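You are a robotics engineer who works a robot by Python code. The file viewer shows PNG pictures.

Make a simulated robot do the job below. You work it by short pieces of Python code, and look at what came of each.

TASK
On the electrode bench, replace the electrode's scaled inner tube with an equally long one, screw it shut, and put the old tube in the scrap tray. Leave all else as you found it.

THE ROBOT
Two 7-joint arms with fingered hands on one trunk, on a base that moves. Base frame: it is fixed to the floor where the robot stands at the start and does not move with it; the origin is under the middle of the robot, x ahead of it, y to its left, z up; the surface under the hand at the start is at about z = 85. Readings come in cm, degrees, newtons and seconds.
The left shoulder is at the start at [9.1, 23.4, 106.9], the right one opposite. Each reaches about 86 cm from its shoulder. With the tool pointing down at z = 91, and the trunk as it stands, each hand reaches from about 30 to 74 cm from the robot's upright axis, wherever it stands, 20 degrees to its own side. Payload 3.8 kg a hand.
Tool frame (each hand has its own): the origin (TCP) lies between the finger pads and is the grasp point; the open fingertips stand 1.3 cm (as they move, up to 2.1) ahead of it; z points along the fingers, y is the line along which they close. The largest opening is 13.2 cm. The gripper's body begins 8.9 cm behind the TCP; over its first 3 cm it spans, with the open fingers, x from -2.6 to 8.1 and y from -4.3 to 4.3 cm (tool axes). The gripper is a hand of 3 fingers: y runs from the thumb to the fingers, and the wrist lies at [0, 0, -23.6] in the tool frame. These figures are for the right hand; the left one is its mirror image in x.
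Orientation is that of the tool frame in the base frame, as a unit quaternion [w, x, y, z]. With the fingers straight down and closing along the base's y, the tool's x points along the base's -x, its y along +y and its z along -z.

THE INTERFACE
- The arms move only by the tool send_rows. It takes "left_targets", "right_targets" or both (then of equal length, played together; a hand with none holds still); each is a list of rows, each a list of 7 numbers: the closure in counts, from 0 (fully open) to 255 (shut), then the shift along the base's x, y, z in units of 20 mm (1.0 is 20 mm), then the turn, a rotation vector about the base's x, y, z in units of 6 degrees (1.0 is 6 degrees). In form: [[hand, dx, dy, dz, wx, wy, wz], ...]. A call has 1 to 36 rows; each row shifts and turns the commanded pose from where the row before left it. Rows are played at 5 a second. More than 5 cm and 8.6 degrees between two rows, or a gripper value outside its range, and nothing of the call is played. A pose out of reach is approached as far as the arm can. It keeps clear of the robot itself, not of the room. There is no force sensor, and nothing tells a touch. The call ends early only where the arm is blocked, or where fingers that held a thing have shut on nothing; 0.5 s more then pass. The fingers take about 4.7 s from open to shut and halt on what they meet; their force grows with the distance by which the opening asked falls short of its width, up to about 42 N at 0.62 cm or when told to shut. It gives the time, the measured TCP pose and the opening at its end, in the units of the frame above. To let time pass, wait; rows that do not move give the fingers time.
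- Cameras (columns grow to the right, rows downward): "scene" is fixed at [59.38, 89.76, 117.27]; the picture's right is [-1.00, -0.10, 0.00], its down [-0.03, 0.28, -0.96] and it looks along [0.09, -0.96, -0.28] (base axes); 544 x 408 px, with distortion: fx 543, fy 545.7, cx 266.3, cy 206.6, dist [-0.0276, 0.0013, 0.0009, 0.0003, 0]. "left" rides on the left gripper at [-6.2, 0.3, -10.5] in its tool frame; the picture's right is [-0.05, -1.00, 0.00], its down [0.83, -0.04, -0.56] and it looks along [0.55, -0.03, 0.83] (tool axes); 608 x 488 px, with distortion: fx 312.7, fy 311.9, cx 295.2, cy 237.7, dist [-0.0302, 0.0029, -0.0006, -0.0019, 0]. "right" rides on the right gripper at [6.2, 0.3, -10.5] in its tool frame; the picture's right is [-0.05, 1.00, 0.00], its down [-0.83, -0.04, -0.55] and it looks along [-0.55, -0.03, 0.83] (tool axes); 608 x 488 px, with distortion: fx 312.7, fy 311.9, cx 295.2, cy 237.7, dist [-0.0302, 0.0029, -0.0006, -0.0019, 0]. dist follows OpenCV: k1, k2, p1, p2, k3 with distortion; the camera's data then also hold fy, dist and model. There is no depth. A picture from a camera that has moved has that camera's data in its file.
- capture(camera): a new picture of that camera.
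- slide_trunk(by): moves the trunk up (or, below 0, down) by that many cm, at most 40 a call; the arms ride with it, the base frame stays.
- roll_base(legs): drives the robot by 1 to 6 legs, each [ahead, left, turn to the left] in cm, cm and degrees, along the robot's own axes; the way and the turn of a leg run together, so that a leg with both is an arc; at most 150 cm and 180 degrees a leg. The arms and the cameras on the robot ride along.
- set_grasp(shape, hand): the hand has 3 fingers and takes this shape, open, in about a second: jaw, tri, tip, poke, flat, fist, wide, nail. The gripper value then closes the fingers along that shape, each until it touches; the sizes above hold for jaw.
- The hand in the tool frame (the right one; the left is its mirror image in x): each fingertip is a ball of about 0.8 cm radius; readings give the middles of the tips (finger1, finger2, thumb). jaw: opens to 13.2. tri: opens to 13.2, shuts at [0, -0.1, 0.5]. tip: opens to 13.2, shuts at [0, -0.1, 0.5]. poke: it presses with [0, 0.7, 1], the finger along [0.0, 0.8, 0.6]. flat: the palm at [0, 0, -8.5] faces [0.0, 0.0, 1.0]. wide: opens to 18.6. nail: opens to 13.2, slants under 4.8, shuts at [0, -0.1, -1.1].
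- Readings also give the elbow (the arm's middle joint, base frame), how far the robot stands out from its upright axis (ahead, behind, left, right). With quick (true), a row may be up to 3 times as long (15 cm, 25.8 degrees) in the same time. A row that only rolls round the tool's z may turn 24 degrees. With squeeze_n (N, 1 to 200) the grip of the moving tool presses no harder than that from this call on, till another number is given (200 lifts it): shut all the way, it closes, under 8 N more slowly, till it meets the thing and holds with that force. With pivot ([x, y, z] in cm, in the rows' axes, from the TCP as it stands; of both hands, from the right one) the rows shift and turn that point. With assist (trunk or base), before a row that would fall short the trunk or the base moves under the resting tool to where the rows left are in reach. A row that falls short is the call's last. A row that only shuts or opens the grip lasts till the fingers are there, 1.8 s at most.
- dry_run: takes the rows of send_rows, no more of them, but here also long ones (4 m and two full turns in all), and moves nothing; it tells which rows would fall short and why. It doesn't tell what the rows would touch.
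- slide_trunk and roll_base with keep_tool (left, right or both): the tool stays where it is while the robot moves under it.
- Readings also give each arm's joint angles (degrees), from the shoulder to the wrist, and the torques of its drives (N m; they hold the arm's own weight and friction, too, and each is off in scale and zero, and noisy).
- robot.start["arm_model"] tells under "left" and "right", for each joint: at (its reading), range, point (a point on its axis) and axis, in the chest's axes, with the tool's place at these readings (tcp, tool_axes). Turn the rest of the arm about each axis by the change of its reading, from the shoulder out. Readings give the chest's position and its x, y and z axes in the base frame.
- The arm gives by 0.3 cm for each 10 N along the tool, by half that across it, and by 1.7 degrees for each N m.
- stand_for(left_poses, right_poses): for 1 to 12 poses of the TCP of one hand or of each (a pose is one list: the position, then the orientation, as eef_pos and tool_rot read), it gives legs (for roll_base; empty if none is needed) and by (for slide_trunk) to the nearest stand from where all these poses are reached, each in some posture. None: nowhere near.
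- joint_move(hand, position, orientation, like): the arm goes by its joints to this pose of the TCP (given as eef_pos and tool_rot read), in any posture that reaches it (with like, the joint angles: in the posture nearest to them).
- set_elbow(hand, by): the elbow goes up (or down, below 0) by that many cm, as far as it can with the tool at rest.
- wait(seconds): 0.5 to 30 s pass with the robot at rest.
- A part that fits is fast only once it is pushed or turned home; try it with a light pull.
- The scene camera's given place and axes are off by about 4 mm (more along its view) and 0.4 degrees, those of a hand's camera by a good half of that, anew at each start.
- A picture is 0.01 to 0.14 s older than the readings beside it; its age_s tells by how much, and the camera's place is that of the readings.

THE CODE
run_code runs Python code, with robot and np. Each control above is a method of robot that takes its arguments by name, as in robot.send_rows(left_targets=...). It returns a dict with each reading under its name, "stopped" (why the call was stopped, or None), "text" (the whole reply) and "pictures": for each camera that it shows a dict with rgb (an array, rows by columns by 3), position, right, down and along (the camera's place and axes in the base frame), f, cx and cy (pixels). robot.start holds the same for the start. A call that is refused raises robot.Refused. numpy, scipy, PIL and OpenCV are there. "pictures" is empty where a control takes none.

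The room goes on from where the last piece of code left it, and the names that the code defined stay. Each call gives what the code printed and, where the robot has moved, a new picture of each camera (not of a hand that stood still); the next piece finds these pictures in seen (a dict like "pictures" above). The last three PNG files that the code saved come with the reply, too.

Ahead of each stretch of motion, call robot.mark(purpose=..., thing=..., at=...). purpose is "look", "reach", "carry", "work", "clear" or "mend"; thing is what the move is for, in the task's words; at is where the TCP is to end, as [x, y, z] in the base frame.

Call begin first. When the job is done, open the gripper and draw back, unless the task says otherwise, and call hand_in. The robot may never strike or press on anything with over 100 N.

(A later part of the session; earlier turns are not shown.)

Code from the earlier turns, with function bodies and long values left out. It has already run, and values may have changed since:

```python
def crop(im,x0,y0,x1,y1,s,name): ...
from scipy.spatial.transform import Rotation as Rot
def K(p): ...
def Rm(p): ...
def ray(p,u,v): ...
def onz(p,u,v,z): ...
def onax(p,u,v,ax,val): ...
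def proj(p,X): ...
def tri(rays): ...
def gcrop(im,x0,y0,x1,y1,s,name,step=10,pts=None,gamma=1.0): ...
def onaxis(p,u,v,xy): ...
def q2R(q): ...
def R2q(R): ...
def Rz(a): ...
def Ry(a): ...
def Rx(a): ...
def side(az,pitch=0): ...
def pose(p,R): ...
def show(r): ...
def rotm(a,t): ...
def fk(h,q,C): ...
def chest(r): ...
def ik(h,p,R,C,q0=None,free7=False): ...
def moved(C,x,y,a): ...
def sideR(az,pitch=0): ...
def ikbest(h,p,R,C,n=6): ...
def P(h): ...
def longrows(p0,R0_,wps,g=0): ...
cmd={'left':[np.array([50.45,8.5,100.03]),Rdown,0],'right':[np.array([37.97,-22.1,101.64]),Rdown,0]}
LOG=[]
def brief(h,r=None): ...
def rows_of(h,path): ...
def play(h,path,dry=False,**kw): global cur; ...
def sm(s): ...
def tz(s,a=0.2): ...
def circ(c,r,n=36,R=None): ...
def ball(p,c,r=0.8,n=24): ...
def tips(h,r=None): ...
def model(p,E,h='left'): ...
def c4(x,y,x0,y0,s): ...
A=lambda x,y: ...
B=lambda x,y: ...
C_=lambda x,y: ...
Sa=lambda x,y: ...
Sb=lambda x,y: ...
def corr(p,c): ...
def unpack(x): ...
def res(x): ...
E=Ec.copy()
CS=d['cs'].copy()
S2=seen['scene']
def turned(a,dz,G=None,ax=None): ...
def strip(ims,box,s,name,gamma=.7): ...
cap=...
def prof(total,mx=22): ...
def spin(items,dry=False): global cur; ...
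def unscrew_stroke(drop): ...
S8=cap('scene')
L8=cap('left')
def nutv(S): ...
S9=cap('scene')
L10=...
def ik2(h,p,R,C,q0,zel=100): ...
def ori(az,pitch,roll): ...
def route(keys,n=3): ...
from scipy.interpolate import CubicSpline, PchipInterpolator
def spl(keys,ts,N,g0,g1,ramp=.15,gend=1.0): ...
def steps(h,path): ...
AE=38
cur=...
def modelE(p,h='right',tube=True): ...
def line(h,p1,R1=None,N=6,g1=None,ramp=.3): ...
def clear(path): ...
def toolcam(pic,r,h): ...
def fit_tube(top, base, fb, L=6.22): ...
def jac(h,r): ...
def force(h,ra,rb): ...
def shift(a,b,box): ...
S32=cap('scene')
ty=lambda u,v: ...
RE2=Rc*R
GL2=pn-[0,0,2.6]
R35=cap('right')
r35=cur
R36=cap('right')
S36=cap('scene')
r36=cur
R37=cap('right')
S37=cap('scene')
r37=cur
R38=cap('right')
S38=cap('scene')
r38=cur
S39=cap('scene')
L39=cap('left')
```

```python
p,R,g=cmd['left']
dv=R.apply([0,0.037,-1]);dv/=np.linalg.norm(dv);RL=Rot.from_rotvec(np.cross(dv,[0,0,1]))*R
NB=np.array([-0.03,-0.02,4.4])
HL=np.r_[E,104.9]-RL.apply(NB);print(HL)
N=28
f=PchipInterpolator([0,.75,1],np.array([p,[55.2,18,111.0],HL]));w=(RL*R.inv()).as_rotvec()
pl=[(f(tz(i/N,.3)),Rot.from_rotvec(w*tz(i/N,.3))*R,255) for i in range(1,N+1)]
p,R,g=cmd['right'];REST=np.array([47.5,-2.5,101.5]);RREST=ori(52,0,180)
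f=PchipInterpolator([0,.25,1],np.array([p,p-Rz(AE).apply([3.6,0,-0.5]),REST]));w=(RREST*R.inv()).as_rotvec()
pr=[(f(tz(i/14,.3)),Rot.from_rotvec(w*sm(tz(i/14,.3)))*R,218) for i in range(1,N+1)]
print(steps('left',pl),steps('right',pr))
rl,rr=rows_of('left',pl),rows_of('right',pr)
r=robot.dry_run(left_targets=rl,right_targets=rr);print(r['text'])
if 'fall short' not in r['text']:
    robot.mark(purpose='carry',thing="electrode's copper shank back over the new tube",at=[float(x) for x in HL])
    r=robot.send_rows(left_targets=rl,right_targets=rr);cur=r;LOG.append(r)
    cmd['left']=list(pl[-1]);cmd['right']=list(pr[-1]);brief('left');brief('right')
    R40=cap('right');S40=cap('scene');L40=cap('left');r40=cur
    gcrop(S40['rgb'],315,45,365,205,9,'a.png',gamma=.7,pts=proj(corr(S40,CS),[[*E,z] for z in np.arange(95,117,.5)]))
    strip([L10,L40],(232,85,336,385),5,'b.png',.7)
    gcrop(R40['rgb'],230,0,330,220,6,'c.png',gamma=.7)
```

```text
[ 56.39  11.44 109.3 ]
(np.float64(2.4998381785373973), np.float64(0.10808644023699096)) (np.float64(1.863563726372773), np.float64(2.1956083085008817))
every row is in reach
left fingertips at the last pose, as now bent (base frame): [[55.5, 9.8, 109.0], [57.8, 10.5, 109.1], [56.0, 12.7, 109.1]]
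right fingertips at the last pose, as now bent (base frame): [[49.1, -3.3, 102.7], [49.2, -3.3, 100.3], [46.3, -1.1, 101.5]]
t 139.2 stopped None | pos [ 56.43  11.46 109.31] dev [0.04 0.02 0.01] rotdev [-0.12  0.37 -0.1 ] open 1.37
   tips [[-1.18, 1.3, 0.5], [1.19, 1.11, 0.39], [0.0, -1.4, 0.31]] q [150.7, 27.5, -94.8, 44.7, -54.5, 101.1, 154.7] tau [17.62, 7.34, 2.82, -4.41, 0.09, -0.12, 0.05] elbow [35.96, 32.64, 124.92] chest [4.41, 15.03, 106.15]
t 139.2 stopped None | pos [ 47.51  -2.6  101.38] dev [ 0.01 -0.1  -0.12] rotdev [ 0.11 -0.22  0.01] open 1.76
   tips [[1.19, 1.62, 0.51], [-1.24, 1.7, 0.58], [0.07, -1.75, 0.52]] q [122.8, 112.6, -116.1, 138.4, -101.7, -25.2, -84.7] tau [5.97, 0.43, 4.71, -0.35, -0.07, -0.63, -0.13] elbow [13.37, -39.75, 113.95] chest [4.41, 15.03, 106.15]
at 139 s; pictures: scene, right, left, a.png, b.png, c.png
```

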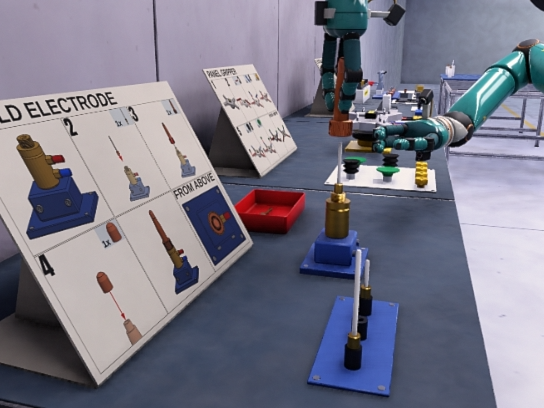

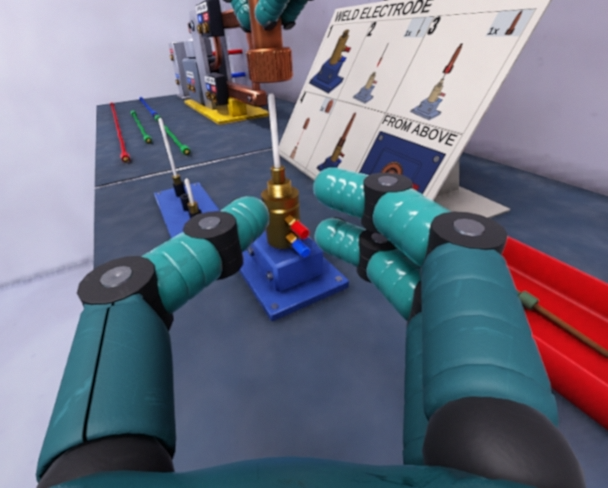

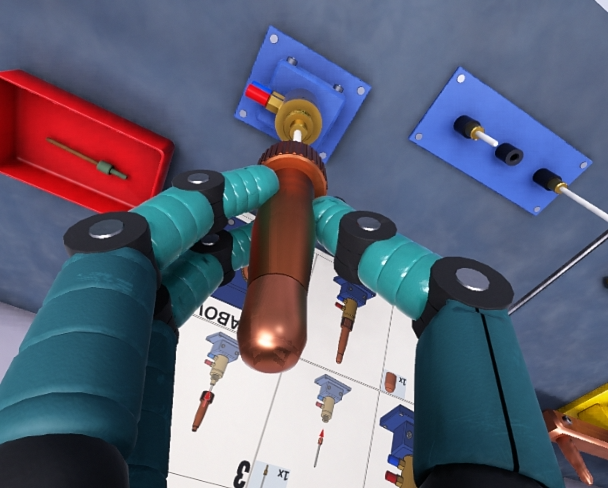

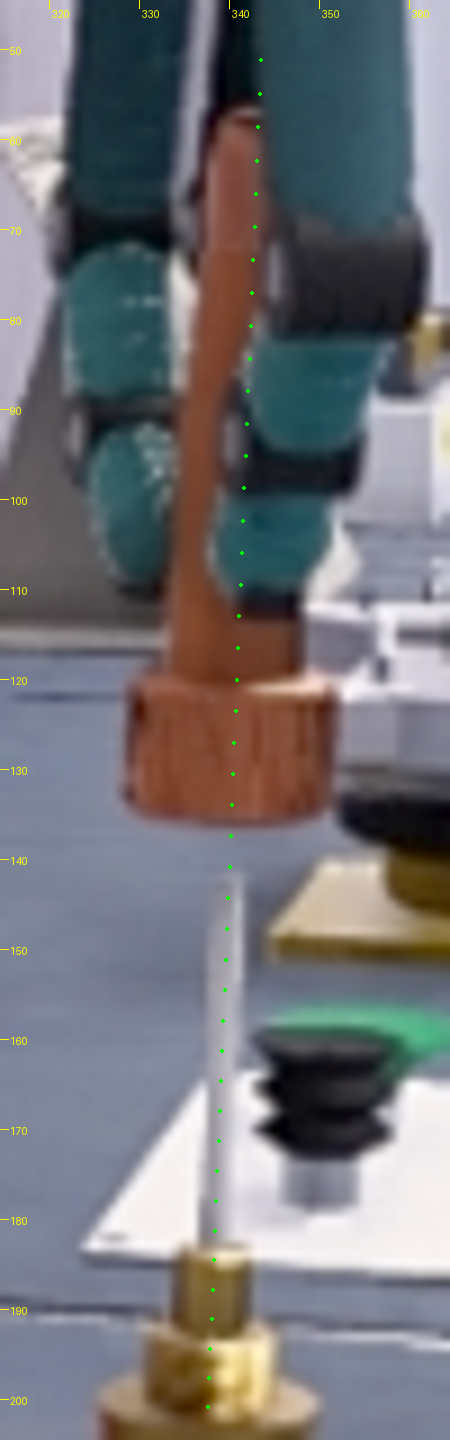

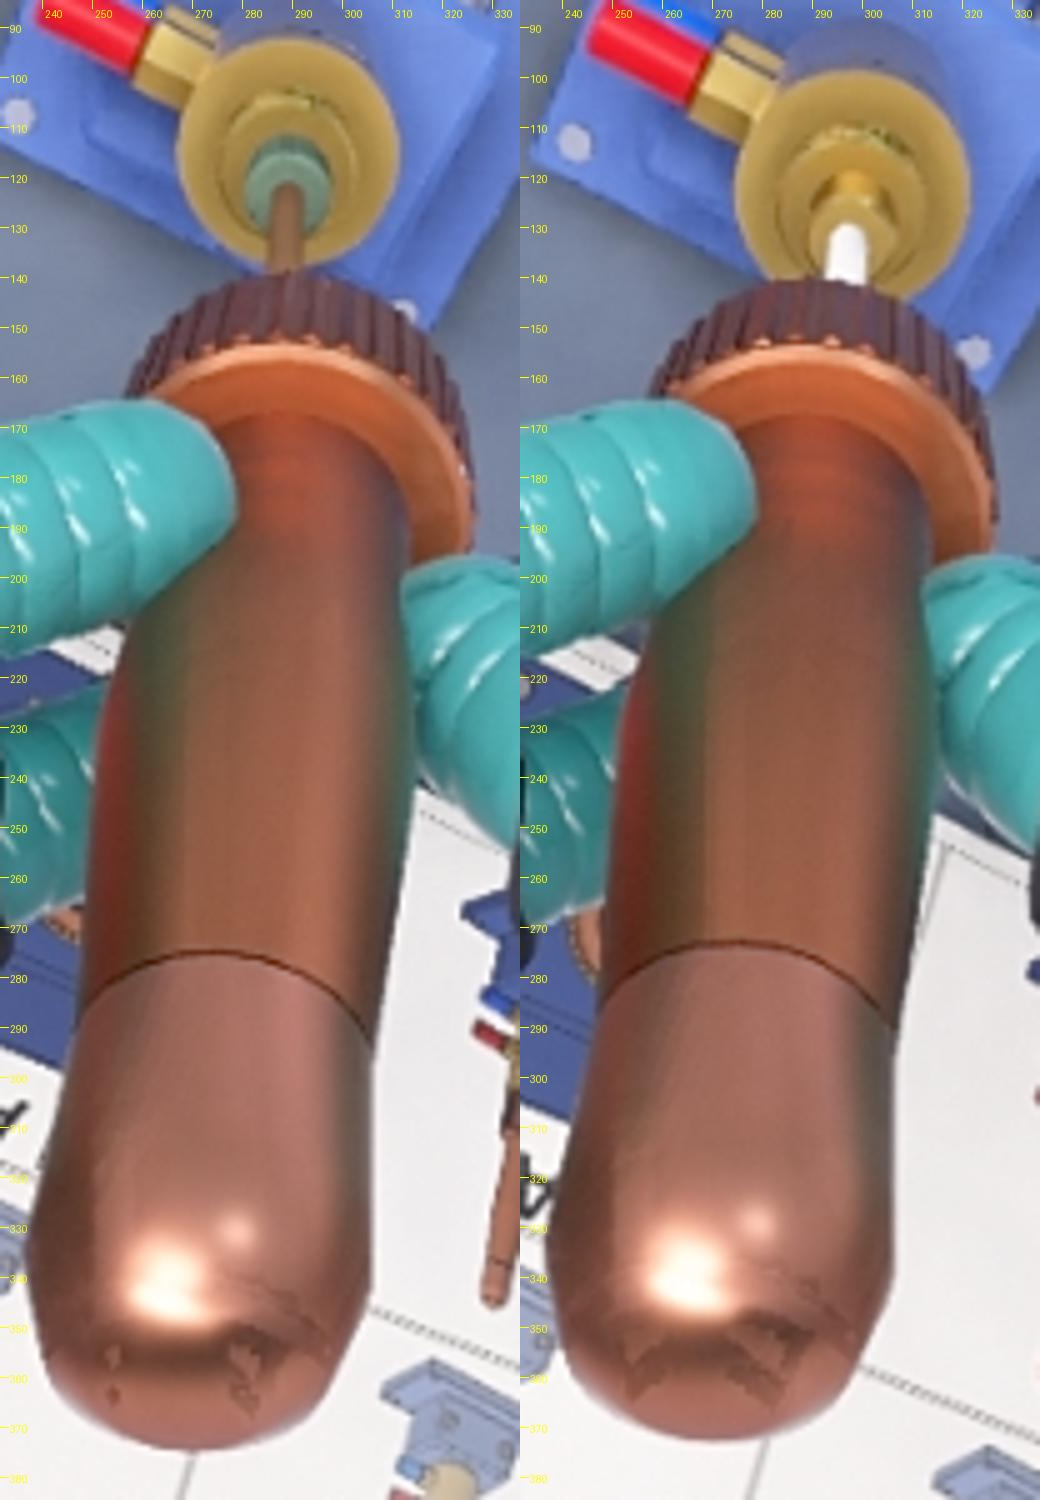

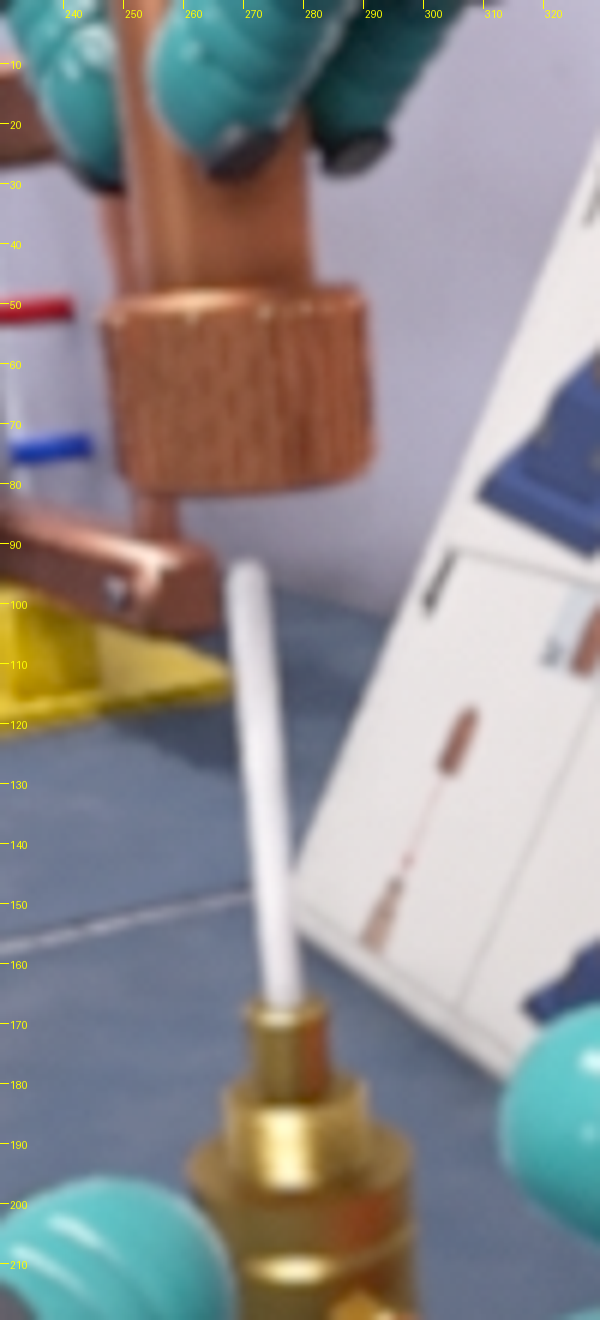

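```python
p,R,g=cmd['left'];p1=p+[-0.04,0.11,-7.9]
path=[(p+(p1-p)*[min(1,i/3),min(1,i/3),tz(i/15,.3)],R,255) for i in range(1,16)]
robot.mark(purpose='carry',thing="electrode's copper shank onto its thread",at=[float(x) for x in p1+[0,0,-1.3]])
r=play('left',path)
R41=cap('right');S41=cap('scene');L41=cap('left');r41=cur;print(force('left',r40,r41))
gcrop(S41['rgb'],315,105,365,215,12,'a.png',gamma=.7,pts=proj(corr(S41,CS),[[*E,z] for z in np.arange(93,117,.5)]))
strip([L8,L41],(232,105,336,215),7,'b.png',.7)
gcrop(R41['rgb'],235,20,325,220,7,'c.png',gamma=.7,pts=[(270.7+0.0845*(v-95),v) for v in range(20,220,6)])
```

```text
t 142.8 stopped None | pos [ 56.42  11.6  101.55] dev [0.07 0.05 0.15] rotdev [-0.11  0.26 -0.1 ] open 1.37
   tips [[-1.18, 1.3, 0.5], [1.19, 1.11, 0.39], [0.0, -1.4, 0.31]] q [145.4, 32.3, -96.1, 60.5, -56.9, 90.1, 161.1] tau [18.32, 7.69, 4.67, -4.48, 0.11, -0.14, 0.0] elbow [37.69, 35.73, 122.61] chest [4.41, 15.04, 106.15]
[-0.28 -0.31  3.16]
at 143 s; pictures: scene, left, a.png, b.png, c.png
```

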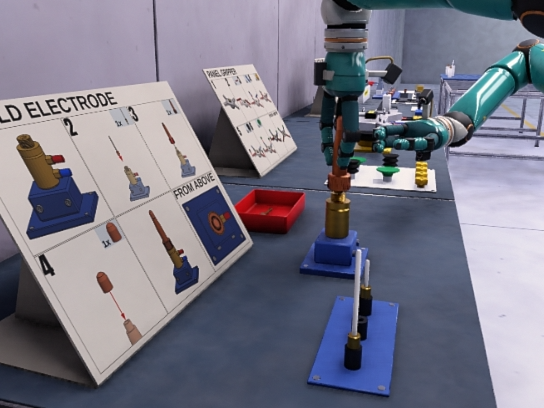

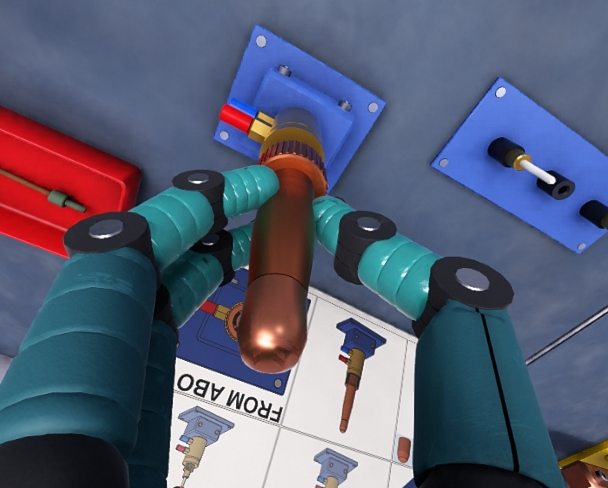

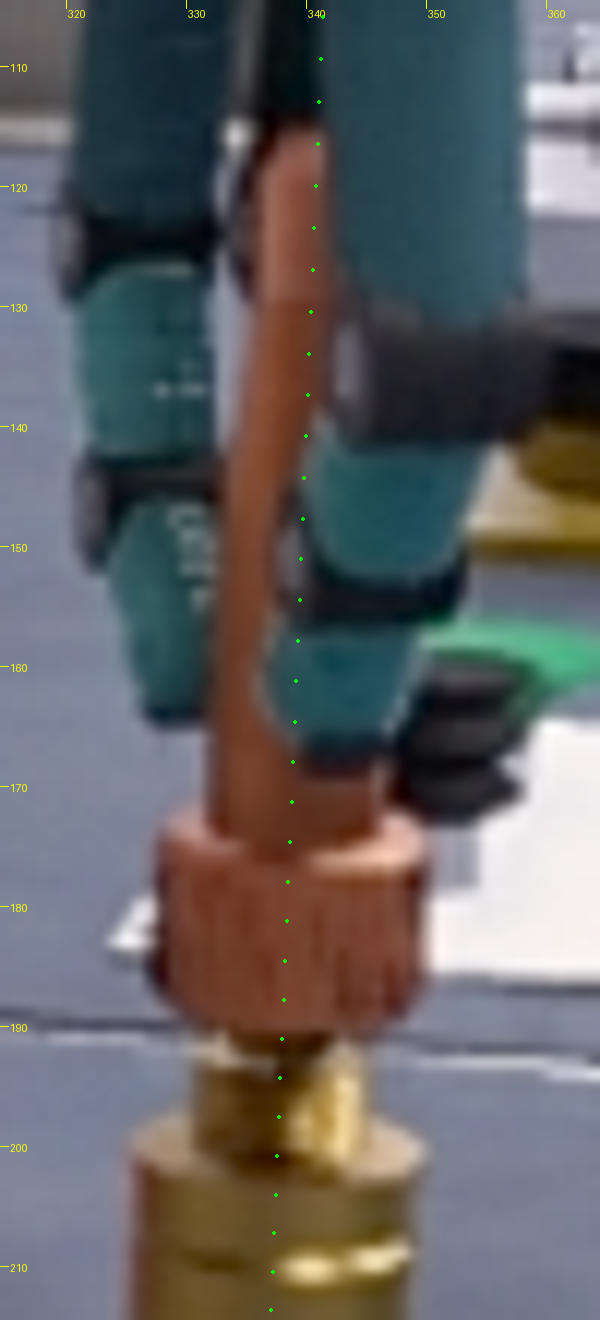

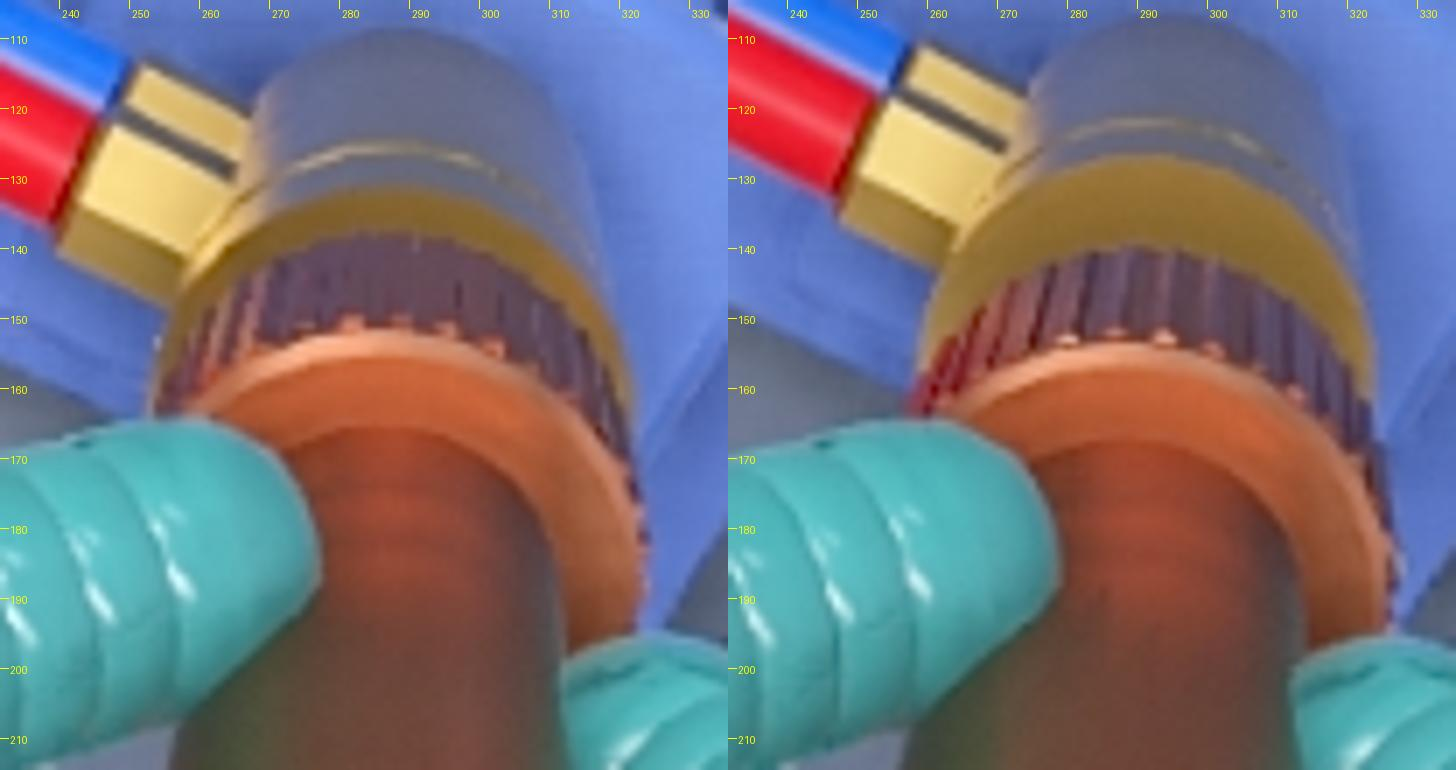

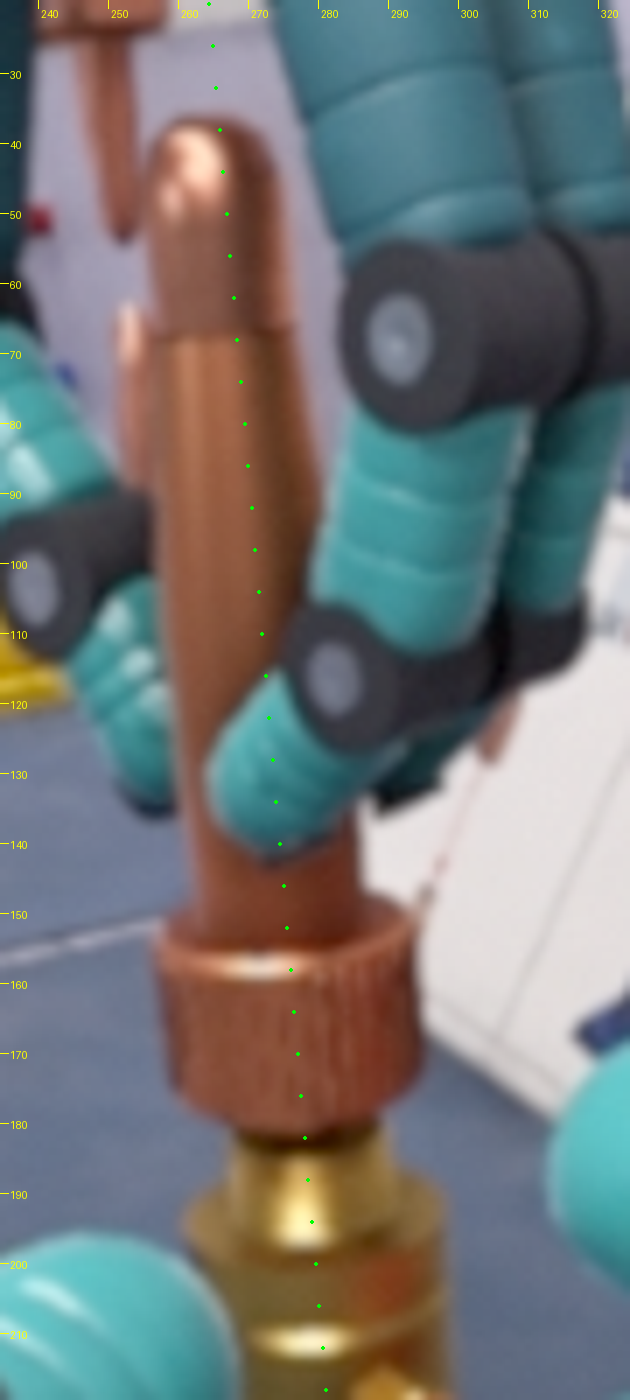

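```python
p,R,g=cmd['left']
r=play('left',line('left',p+[0.03,-0.02,-1.58],N=7))
R42=cap('right');S42=cap('scene');L42=cap('left');r42=cur;print(force('left',r41,r42),'gap',(188.42-nutv(S42))*0.148)
strip([S8,S9,S42],(318,170,358,220),12,'a.png')
strip([L41,L42],(232,105,336,385),5,'b.png',.7)
strip([R41,R42],(235,20,325,220),7,'c.png',.7)
```

```text
t 144.4 stopped None | pos [ 56.33  11.58 100.21] dev [-0.05  0.05  0.39] rotdev [-0.22  0.24 -0.1 ] open 1.38
   tips [[-1.27, 1.24, 0.4], [1.19, 1.11, 0.39], [0.0, -1.4, 0.31]] q [144.4, 32.6, -96.4, 61.9, -57.4, 88.5, 161.7] tau [15.41, 5.35, 3.1, -3.3, 0.12, 0.0, 0.02] elbow [38.0, 35.92, 122.09] chest [4.38, 15.04, 106.15]
[-0.44  0.01 -6.68] gap 0.5941390104947516
at 144 s; pictures: scene, right, left, a.png, b.png, c.png
```

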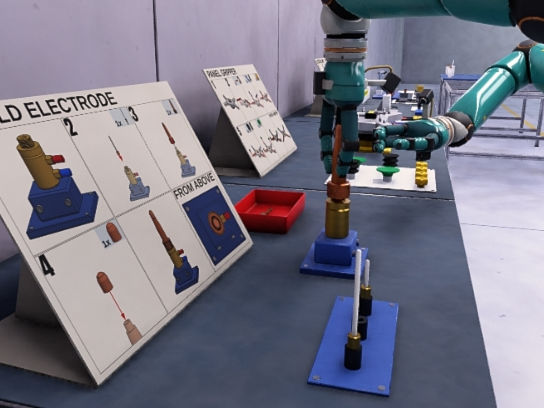

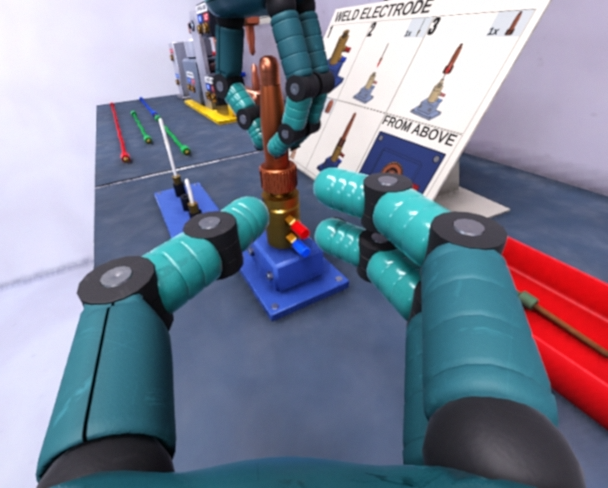

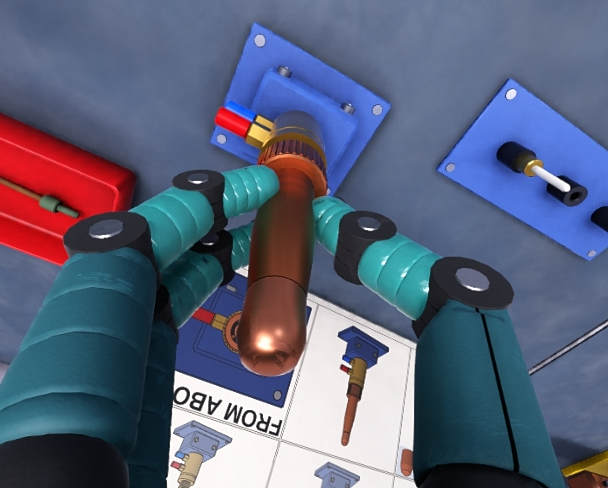

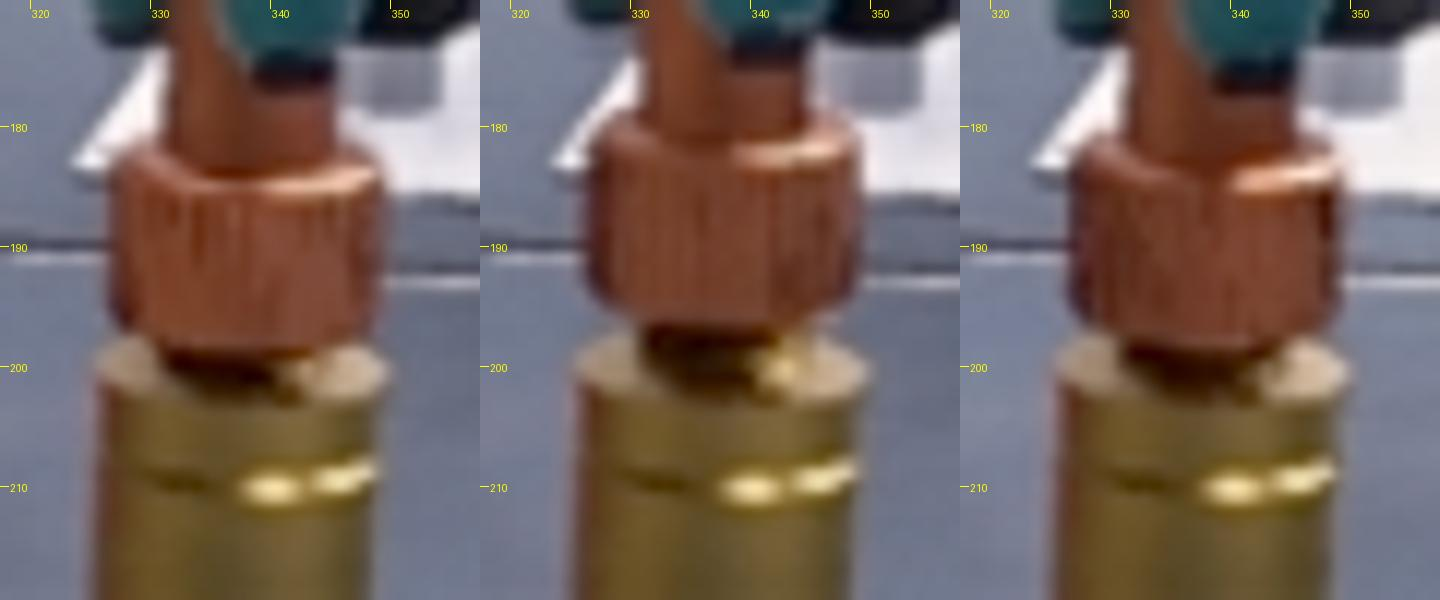

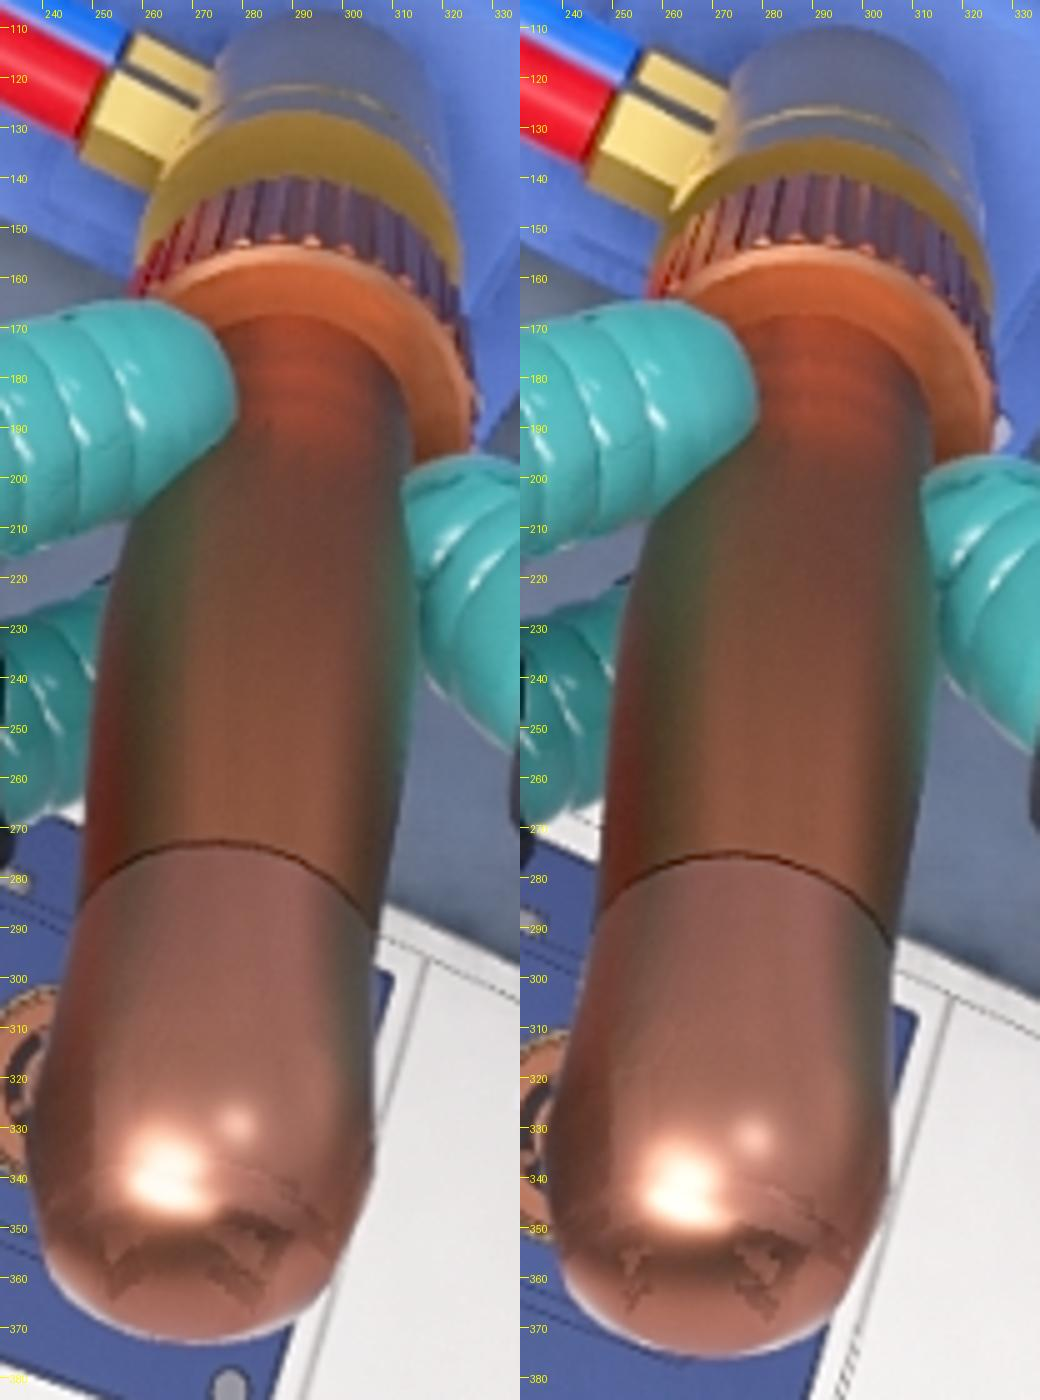

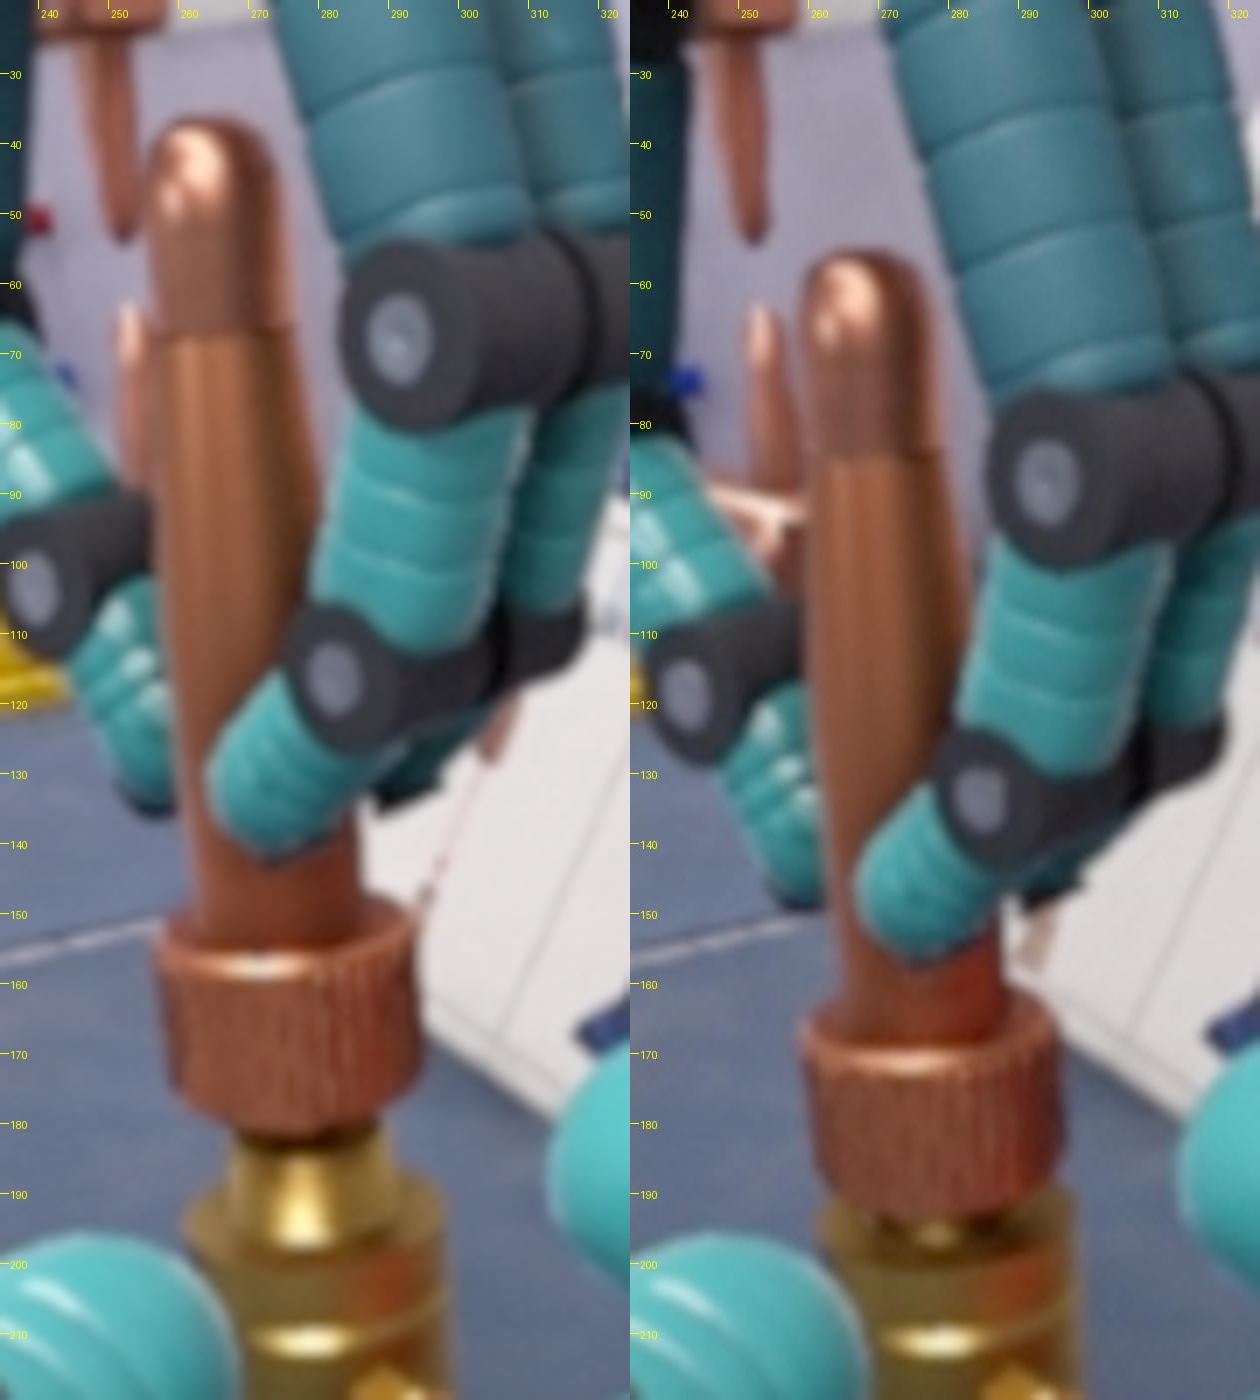

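```python
AX=np.array([56.40,11.28,0])
robot.mark(purpose='work',thing="electrode's copper shank (screw shut)",at=[56.3,11.3,99.9])
try:
    r=spin([(255,0,a) for a in prof(-310,15)])
except robot.Refused as e:
    print(e)
    r=spin([(255,0,-a) for a in [3,6]+[8.5]*33+[4.5]])
R43=cap('right');S43=cap('scene');L43=cap('left');r43=cur;print('gap',(188.42-nutv(S43))*0.148)
strip([S2,S42,S43],(318,170,358,220),12,'a.png')
strip([R42,R43],(235,40,325,220),7,'c.png',.7)
```

```text
t 149.7 stopped None | pos [ 56.1   11.46 100.01] dev [-0.09  0.03  0.19] rotdev [-0.32 -0.22 -0.06] open 1.33
   tips [[-1.27, 1.24, 0.4], [1.19, 1.11, 0.39], [0.0, -1.4, 0.31]] q [132.2, 31.4, -71.0, 64.2, -79.8, 101.0, -141.4] tau [15.46, 5.11, 4.45, -1.1, 0.28, -0.21, -0.07] elbow [40.02, 36.5, 116.38] chest [4.5, 15.13, 106.09]
gap 0.48231384615384637
at 150 s; pictures: scene, right, left, a.png, c.png
```

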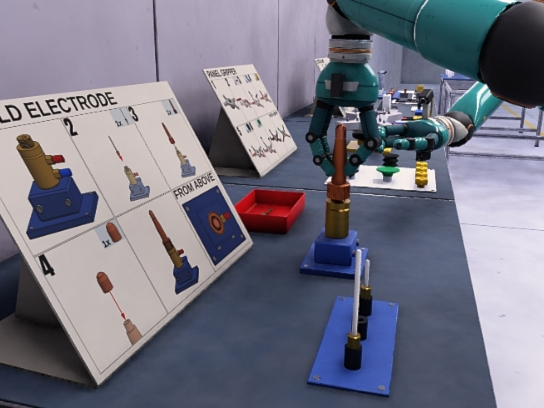

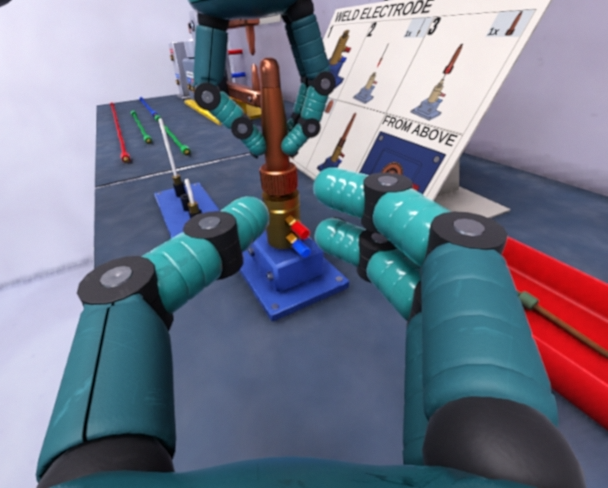

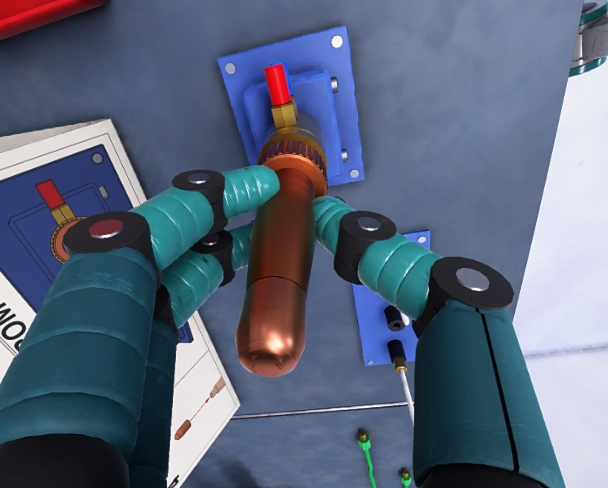

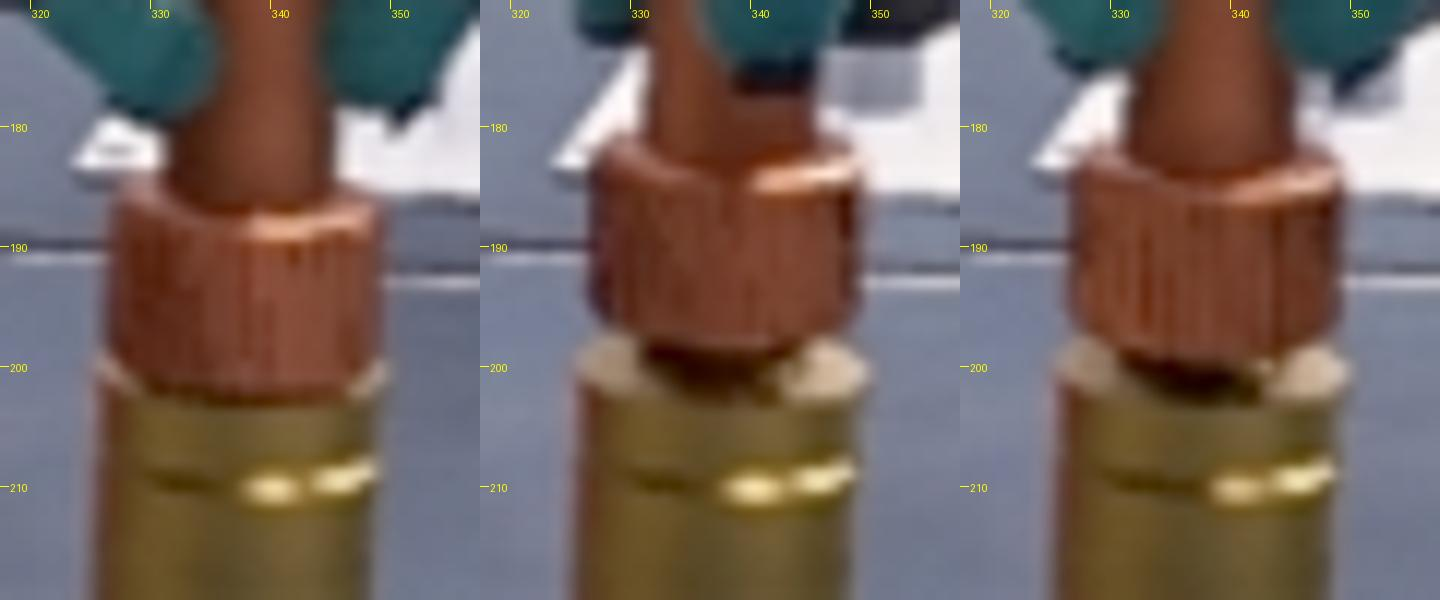

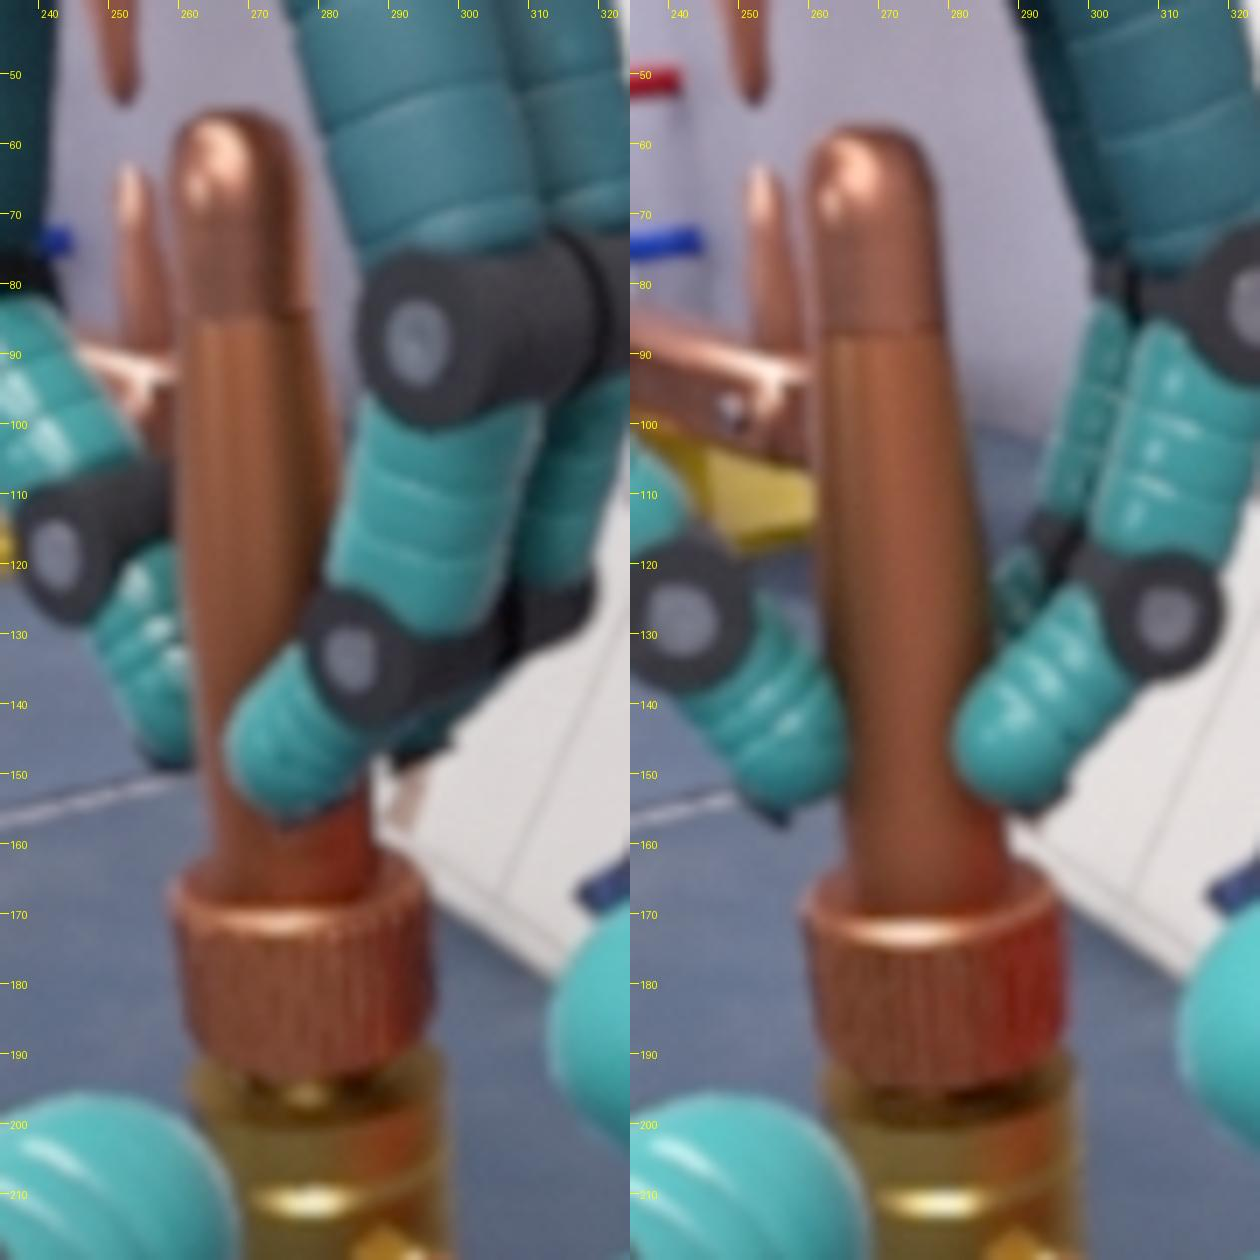

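```python
def screw_stroke(ang=310):
    r=spin([(192,0,0)]+[(192,0,a) for a in prof(310)]+[(255,0,0)])
    if r['stopped'] or r['left_opening']>1.6: return False
    r=spin([(255,-0.11,0)]+[(255,0,a) for a in prof(-ang)])
    return not r['stopped']
prevR=R43;RS=[R43]
for k in range(3):
    robot.mark(purpose='work',thing="electrode's copper shank (screw shut)",at=[float(x) for x in cmd['left'][0]-[0,0,.11]])
    ok=screw_stroke()
    Rk=cap('right');Sk=cap('scene');RS.append(Rk);gap=(188.42-nutv(Sk))*0.148;sh=shift(prevR,Rk,(259,52,284,84))[0];prevR=Rk
    print('== gap',round(gap,2),'cap shift px',sh)
    if not ok or gap<0.15 or sh[1]<1: break
R44=Rk;S44=Sk;L44=cap('left');r44=cur
strip([S2,S43,S44],(318,170,358,220),12,'a.png')
strip([R43,R44],(235,40,325,220),7,'c.png',.7)
```

```text
t 156.6 stopped None | pos [56.47 11.65 99.8 ] dev [ 0.09  0.12 -0.02] rotdev [-0.42 -0.01 -0.21] open 1.28
   tips [[-1.23, 1.3, 0.5], [1.29, 1.29, 0.56], [0.02, -1.36, 0.34]] q [144.2, 33.0, -96.3, 63.1, -57.9, 87.8, 162.2] tau [18.36, 6.04, 4.9, -4.21, 0.08, -0.61, 0.04] elbow [38.2, 36.17, 122.14] chest [4.5, 15.13, 106.13]
t 160.6 stopped None | pos [56.13 11.42 99.88] dev [-0.06 -0.01  0.17] rotdev [-0.12 -0.1  -0.38] open 1.24
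   tips [[-1.23, 1.3, 0.5], [1.13, 1.16, 0.42], [0.02, -1.36, 0.34]] q [131.4, 31.1, -70.3, 64.4, -80.6, 101.3, -141.4] tau [18.51, 6.02, 5.92, -3.01, -0.61, -0.92, -0.01] elbow [40.37, 36.51, 116.0] chest [4.47, 15.05, 106.02]
== gap 0.32 cap shift px [0.34 1.85]
t 167.1 stopped None | pos [56.33 11.47 99.74] dev [-0.05 -0.06  0.03] rotdev [-0.14  0.49  0.02] open 1.37
   tips [[-1.21, 1.21, 0.55], [1.13, 1.16, 0.42], [-0.02, -1.47, 0.26]] q [143.6, 32.5, -95.6, 62.1, -58.2, 88.6, 162.1] tau [16.73, 6.95, 4.47, -4.2, -0.01, -0.25, 0.02] elbow [38.16, 36.18, 121.51] chest [4.5, 15.03, 105.99]
t 171.3 stopped None | pos [56.23 11.26 99.62] dev [ 0.04 -0.17  0.02] rotdev [-0.29 -0.06  0.03] open 1.3
   tips [[-1.21, 1.21, 0.55], [1.08, 1.28, 0.53], [-0.02, -1.47, 0.26]] q [131.9, 31.4, -71.3, 64.5, -79.8, 100.6, -141.2] tau [19.73, 6.49, 6.06, -2.08, -0.01, -0.37, 0.14] elbow [40.24, 36.79, 116.06] chest [4.51, 15.05, 105.96]
== gap 0.22 cap shift px [-0.49  1.53]
t 177.5 stopped None | pos [56.44 11.51 99.65] dev [ 0.06 -0.02  0.05] rotdev [0.14 0.06 0.03] open 1.2
   tips [[-1.26, 1.36, 0.48], [1.19, 1.06, 0.5], [-0.01, -1.39, 0.31]] q [144.1, 32.5, -96.5, 62.5, -58.1, 88.1, 162.2] tau [18.0, 5.08, 5.02, -4.0, 0.12, -0.53, 0.03] elbow [38.19, 36.34, 121.82] chest [4.48, 15.06, 105.99]
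t 181.5 stopped None | pos [56.35 11.52 99.61] dev [0.16 0.09 0.12] rotdev [ 0.1   0.18 -0.22] open 1.23
   tips [[-1.22, 1.29, 0.52], [1.19, 1.06, 0.5], [-0.01, -1.39, 0.31]] q [131.6, 31.1, -70.9, 64.2, -80.3, 101.2, -141.5] tau [19.34, 6.63, 6.28, -2.8, -0.55, -0.91, -0.06] elbow [40.14, 36.67, 115.81] chest [4.48, 15.07, 105.94]
== gap 0.07 cap shift px [0.87 2.14]
at 181 s; pictures: scene, left, a.png, c.png
```

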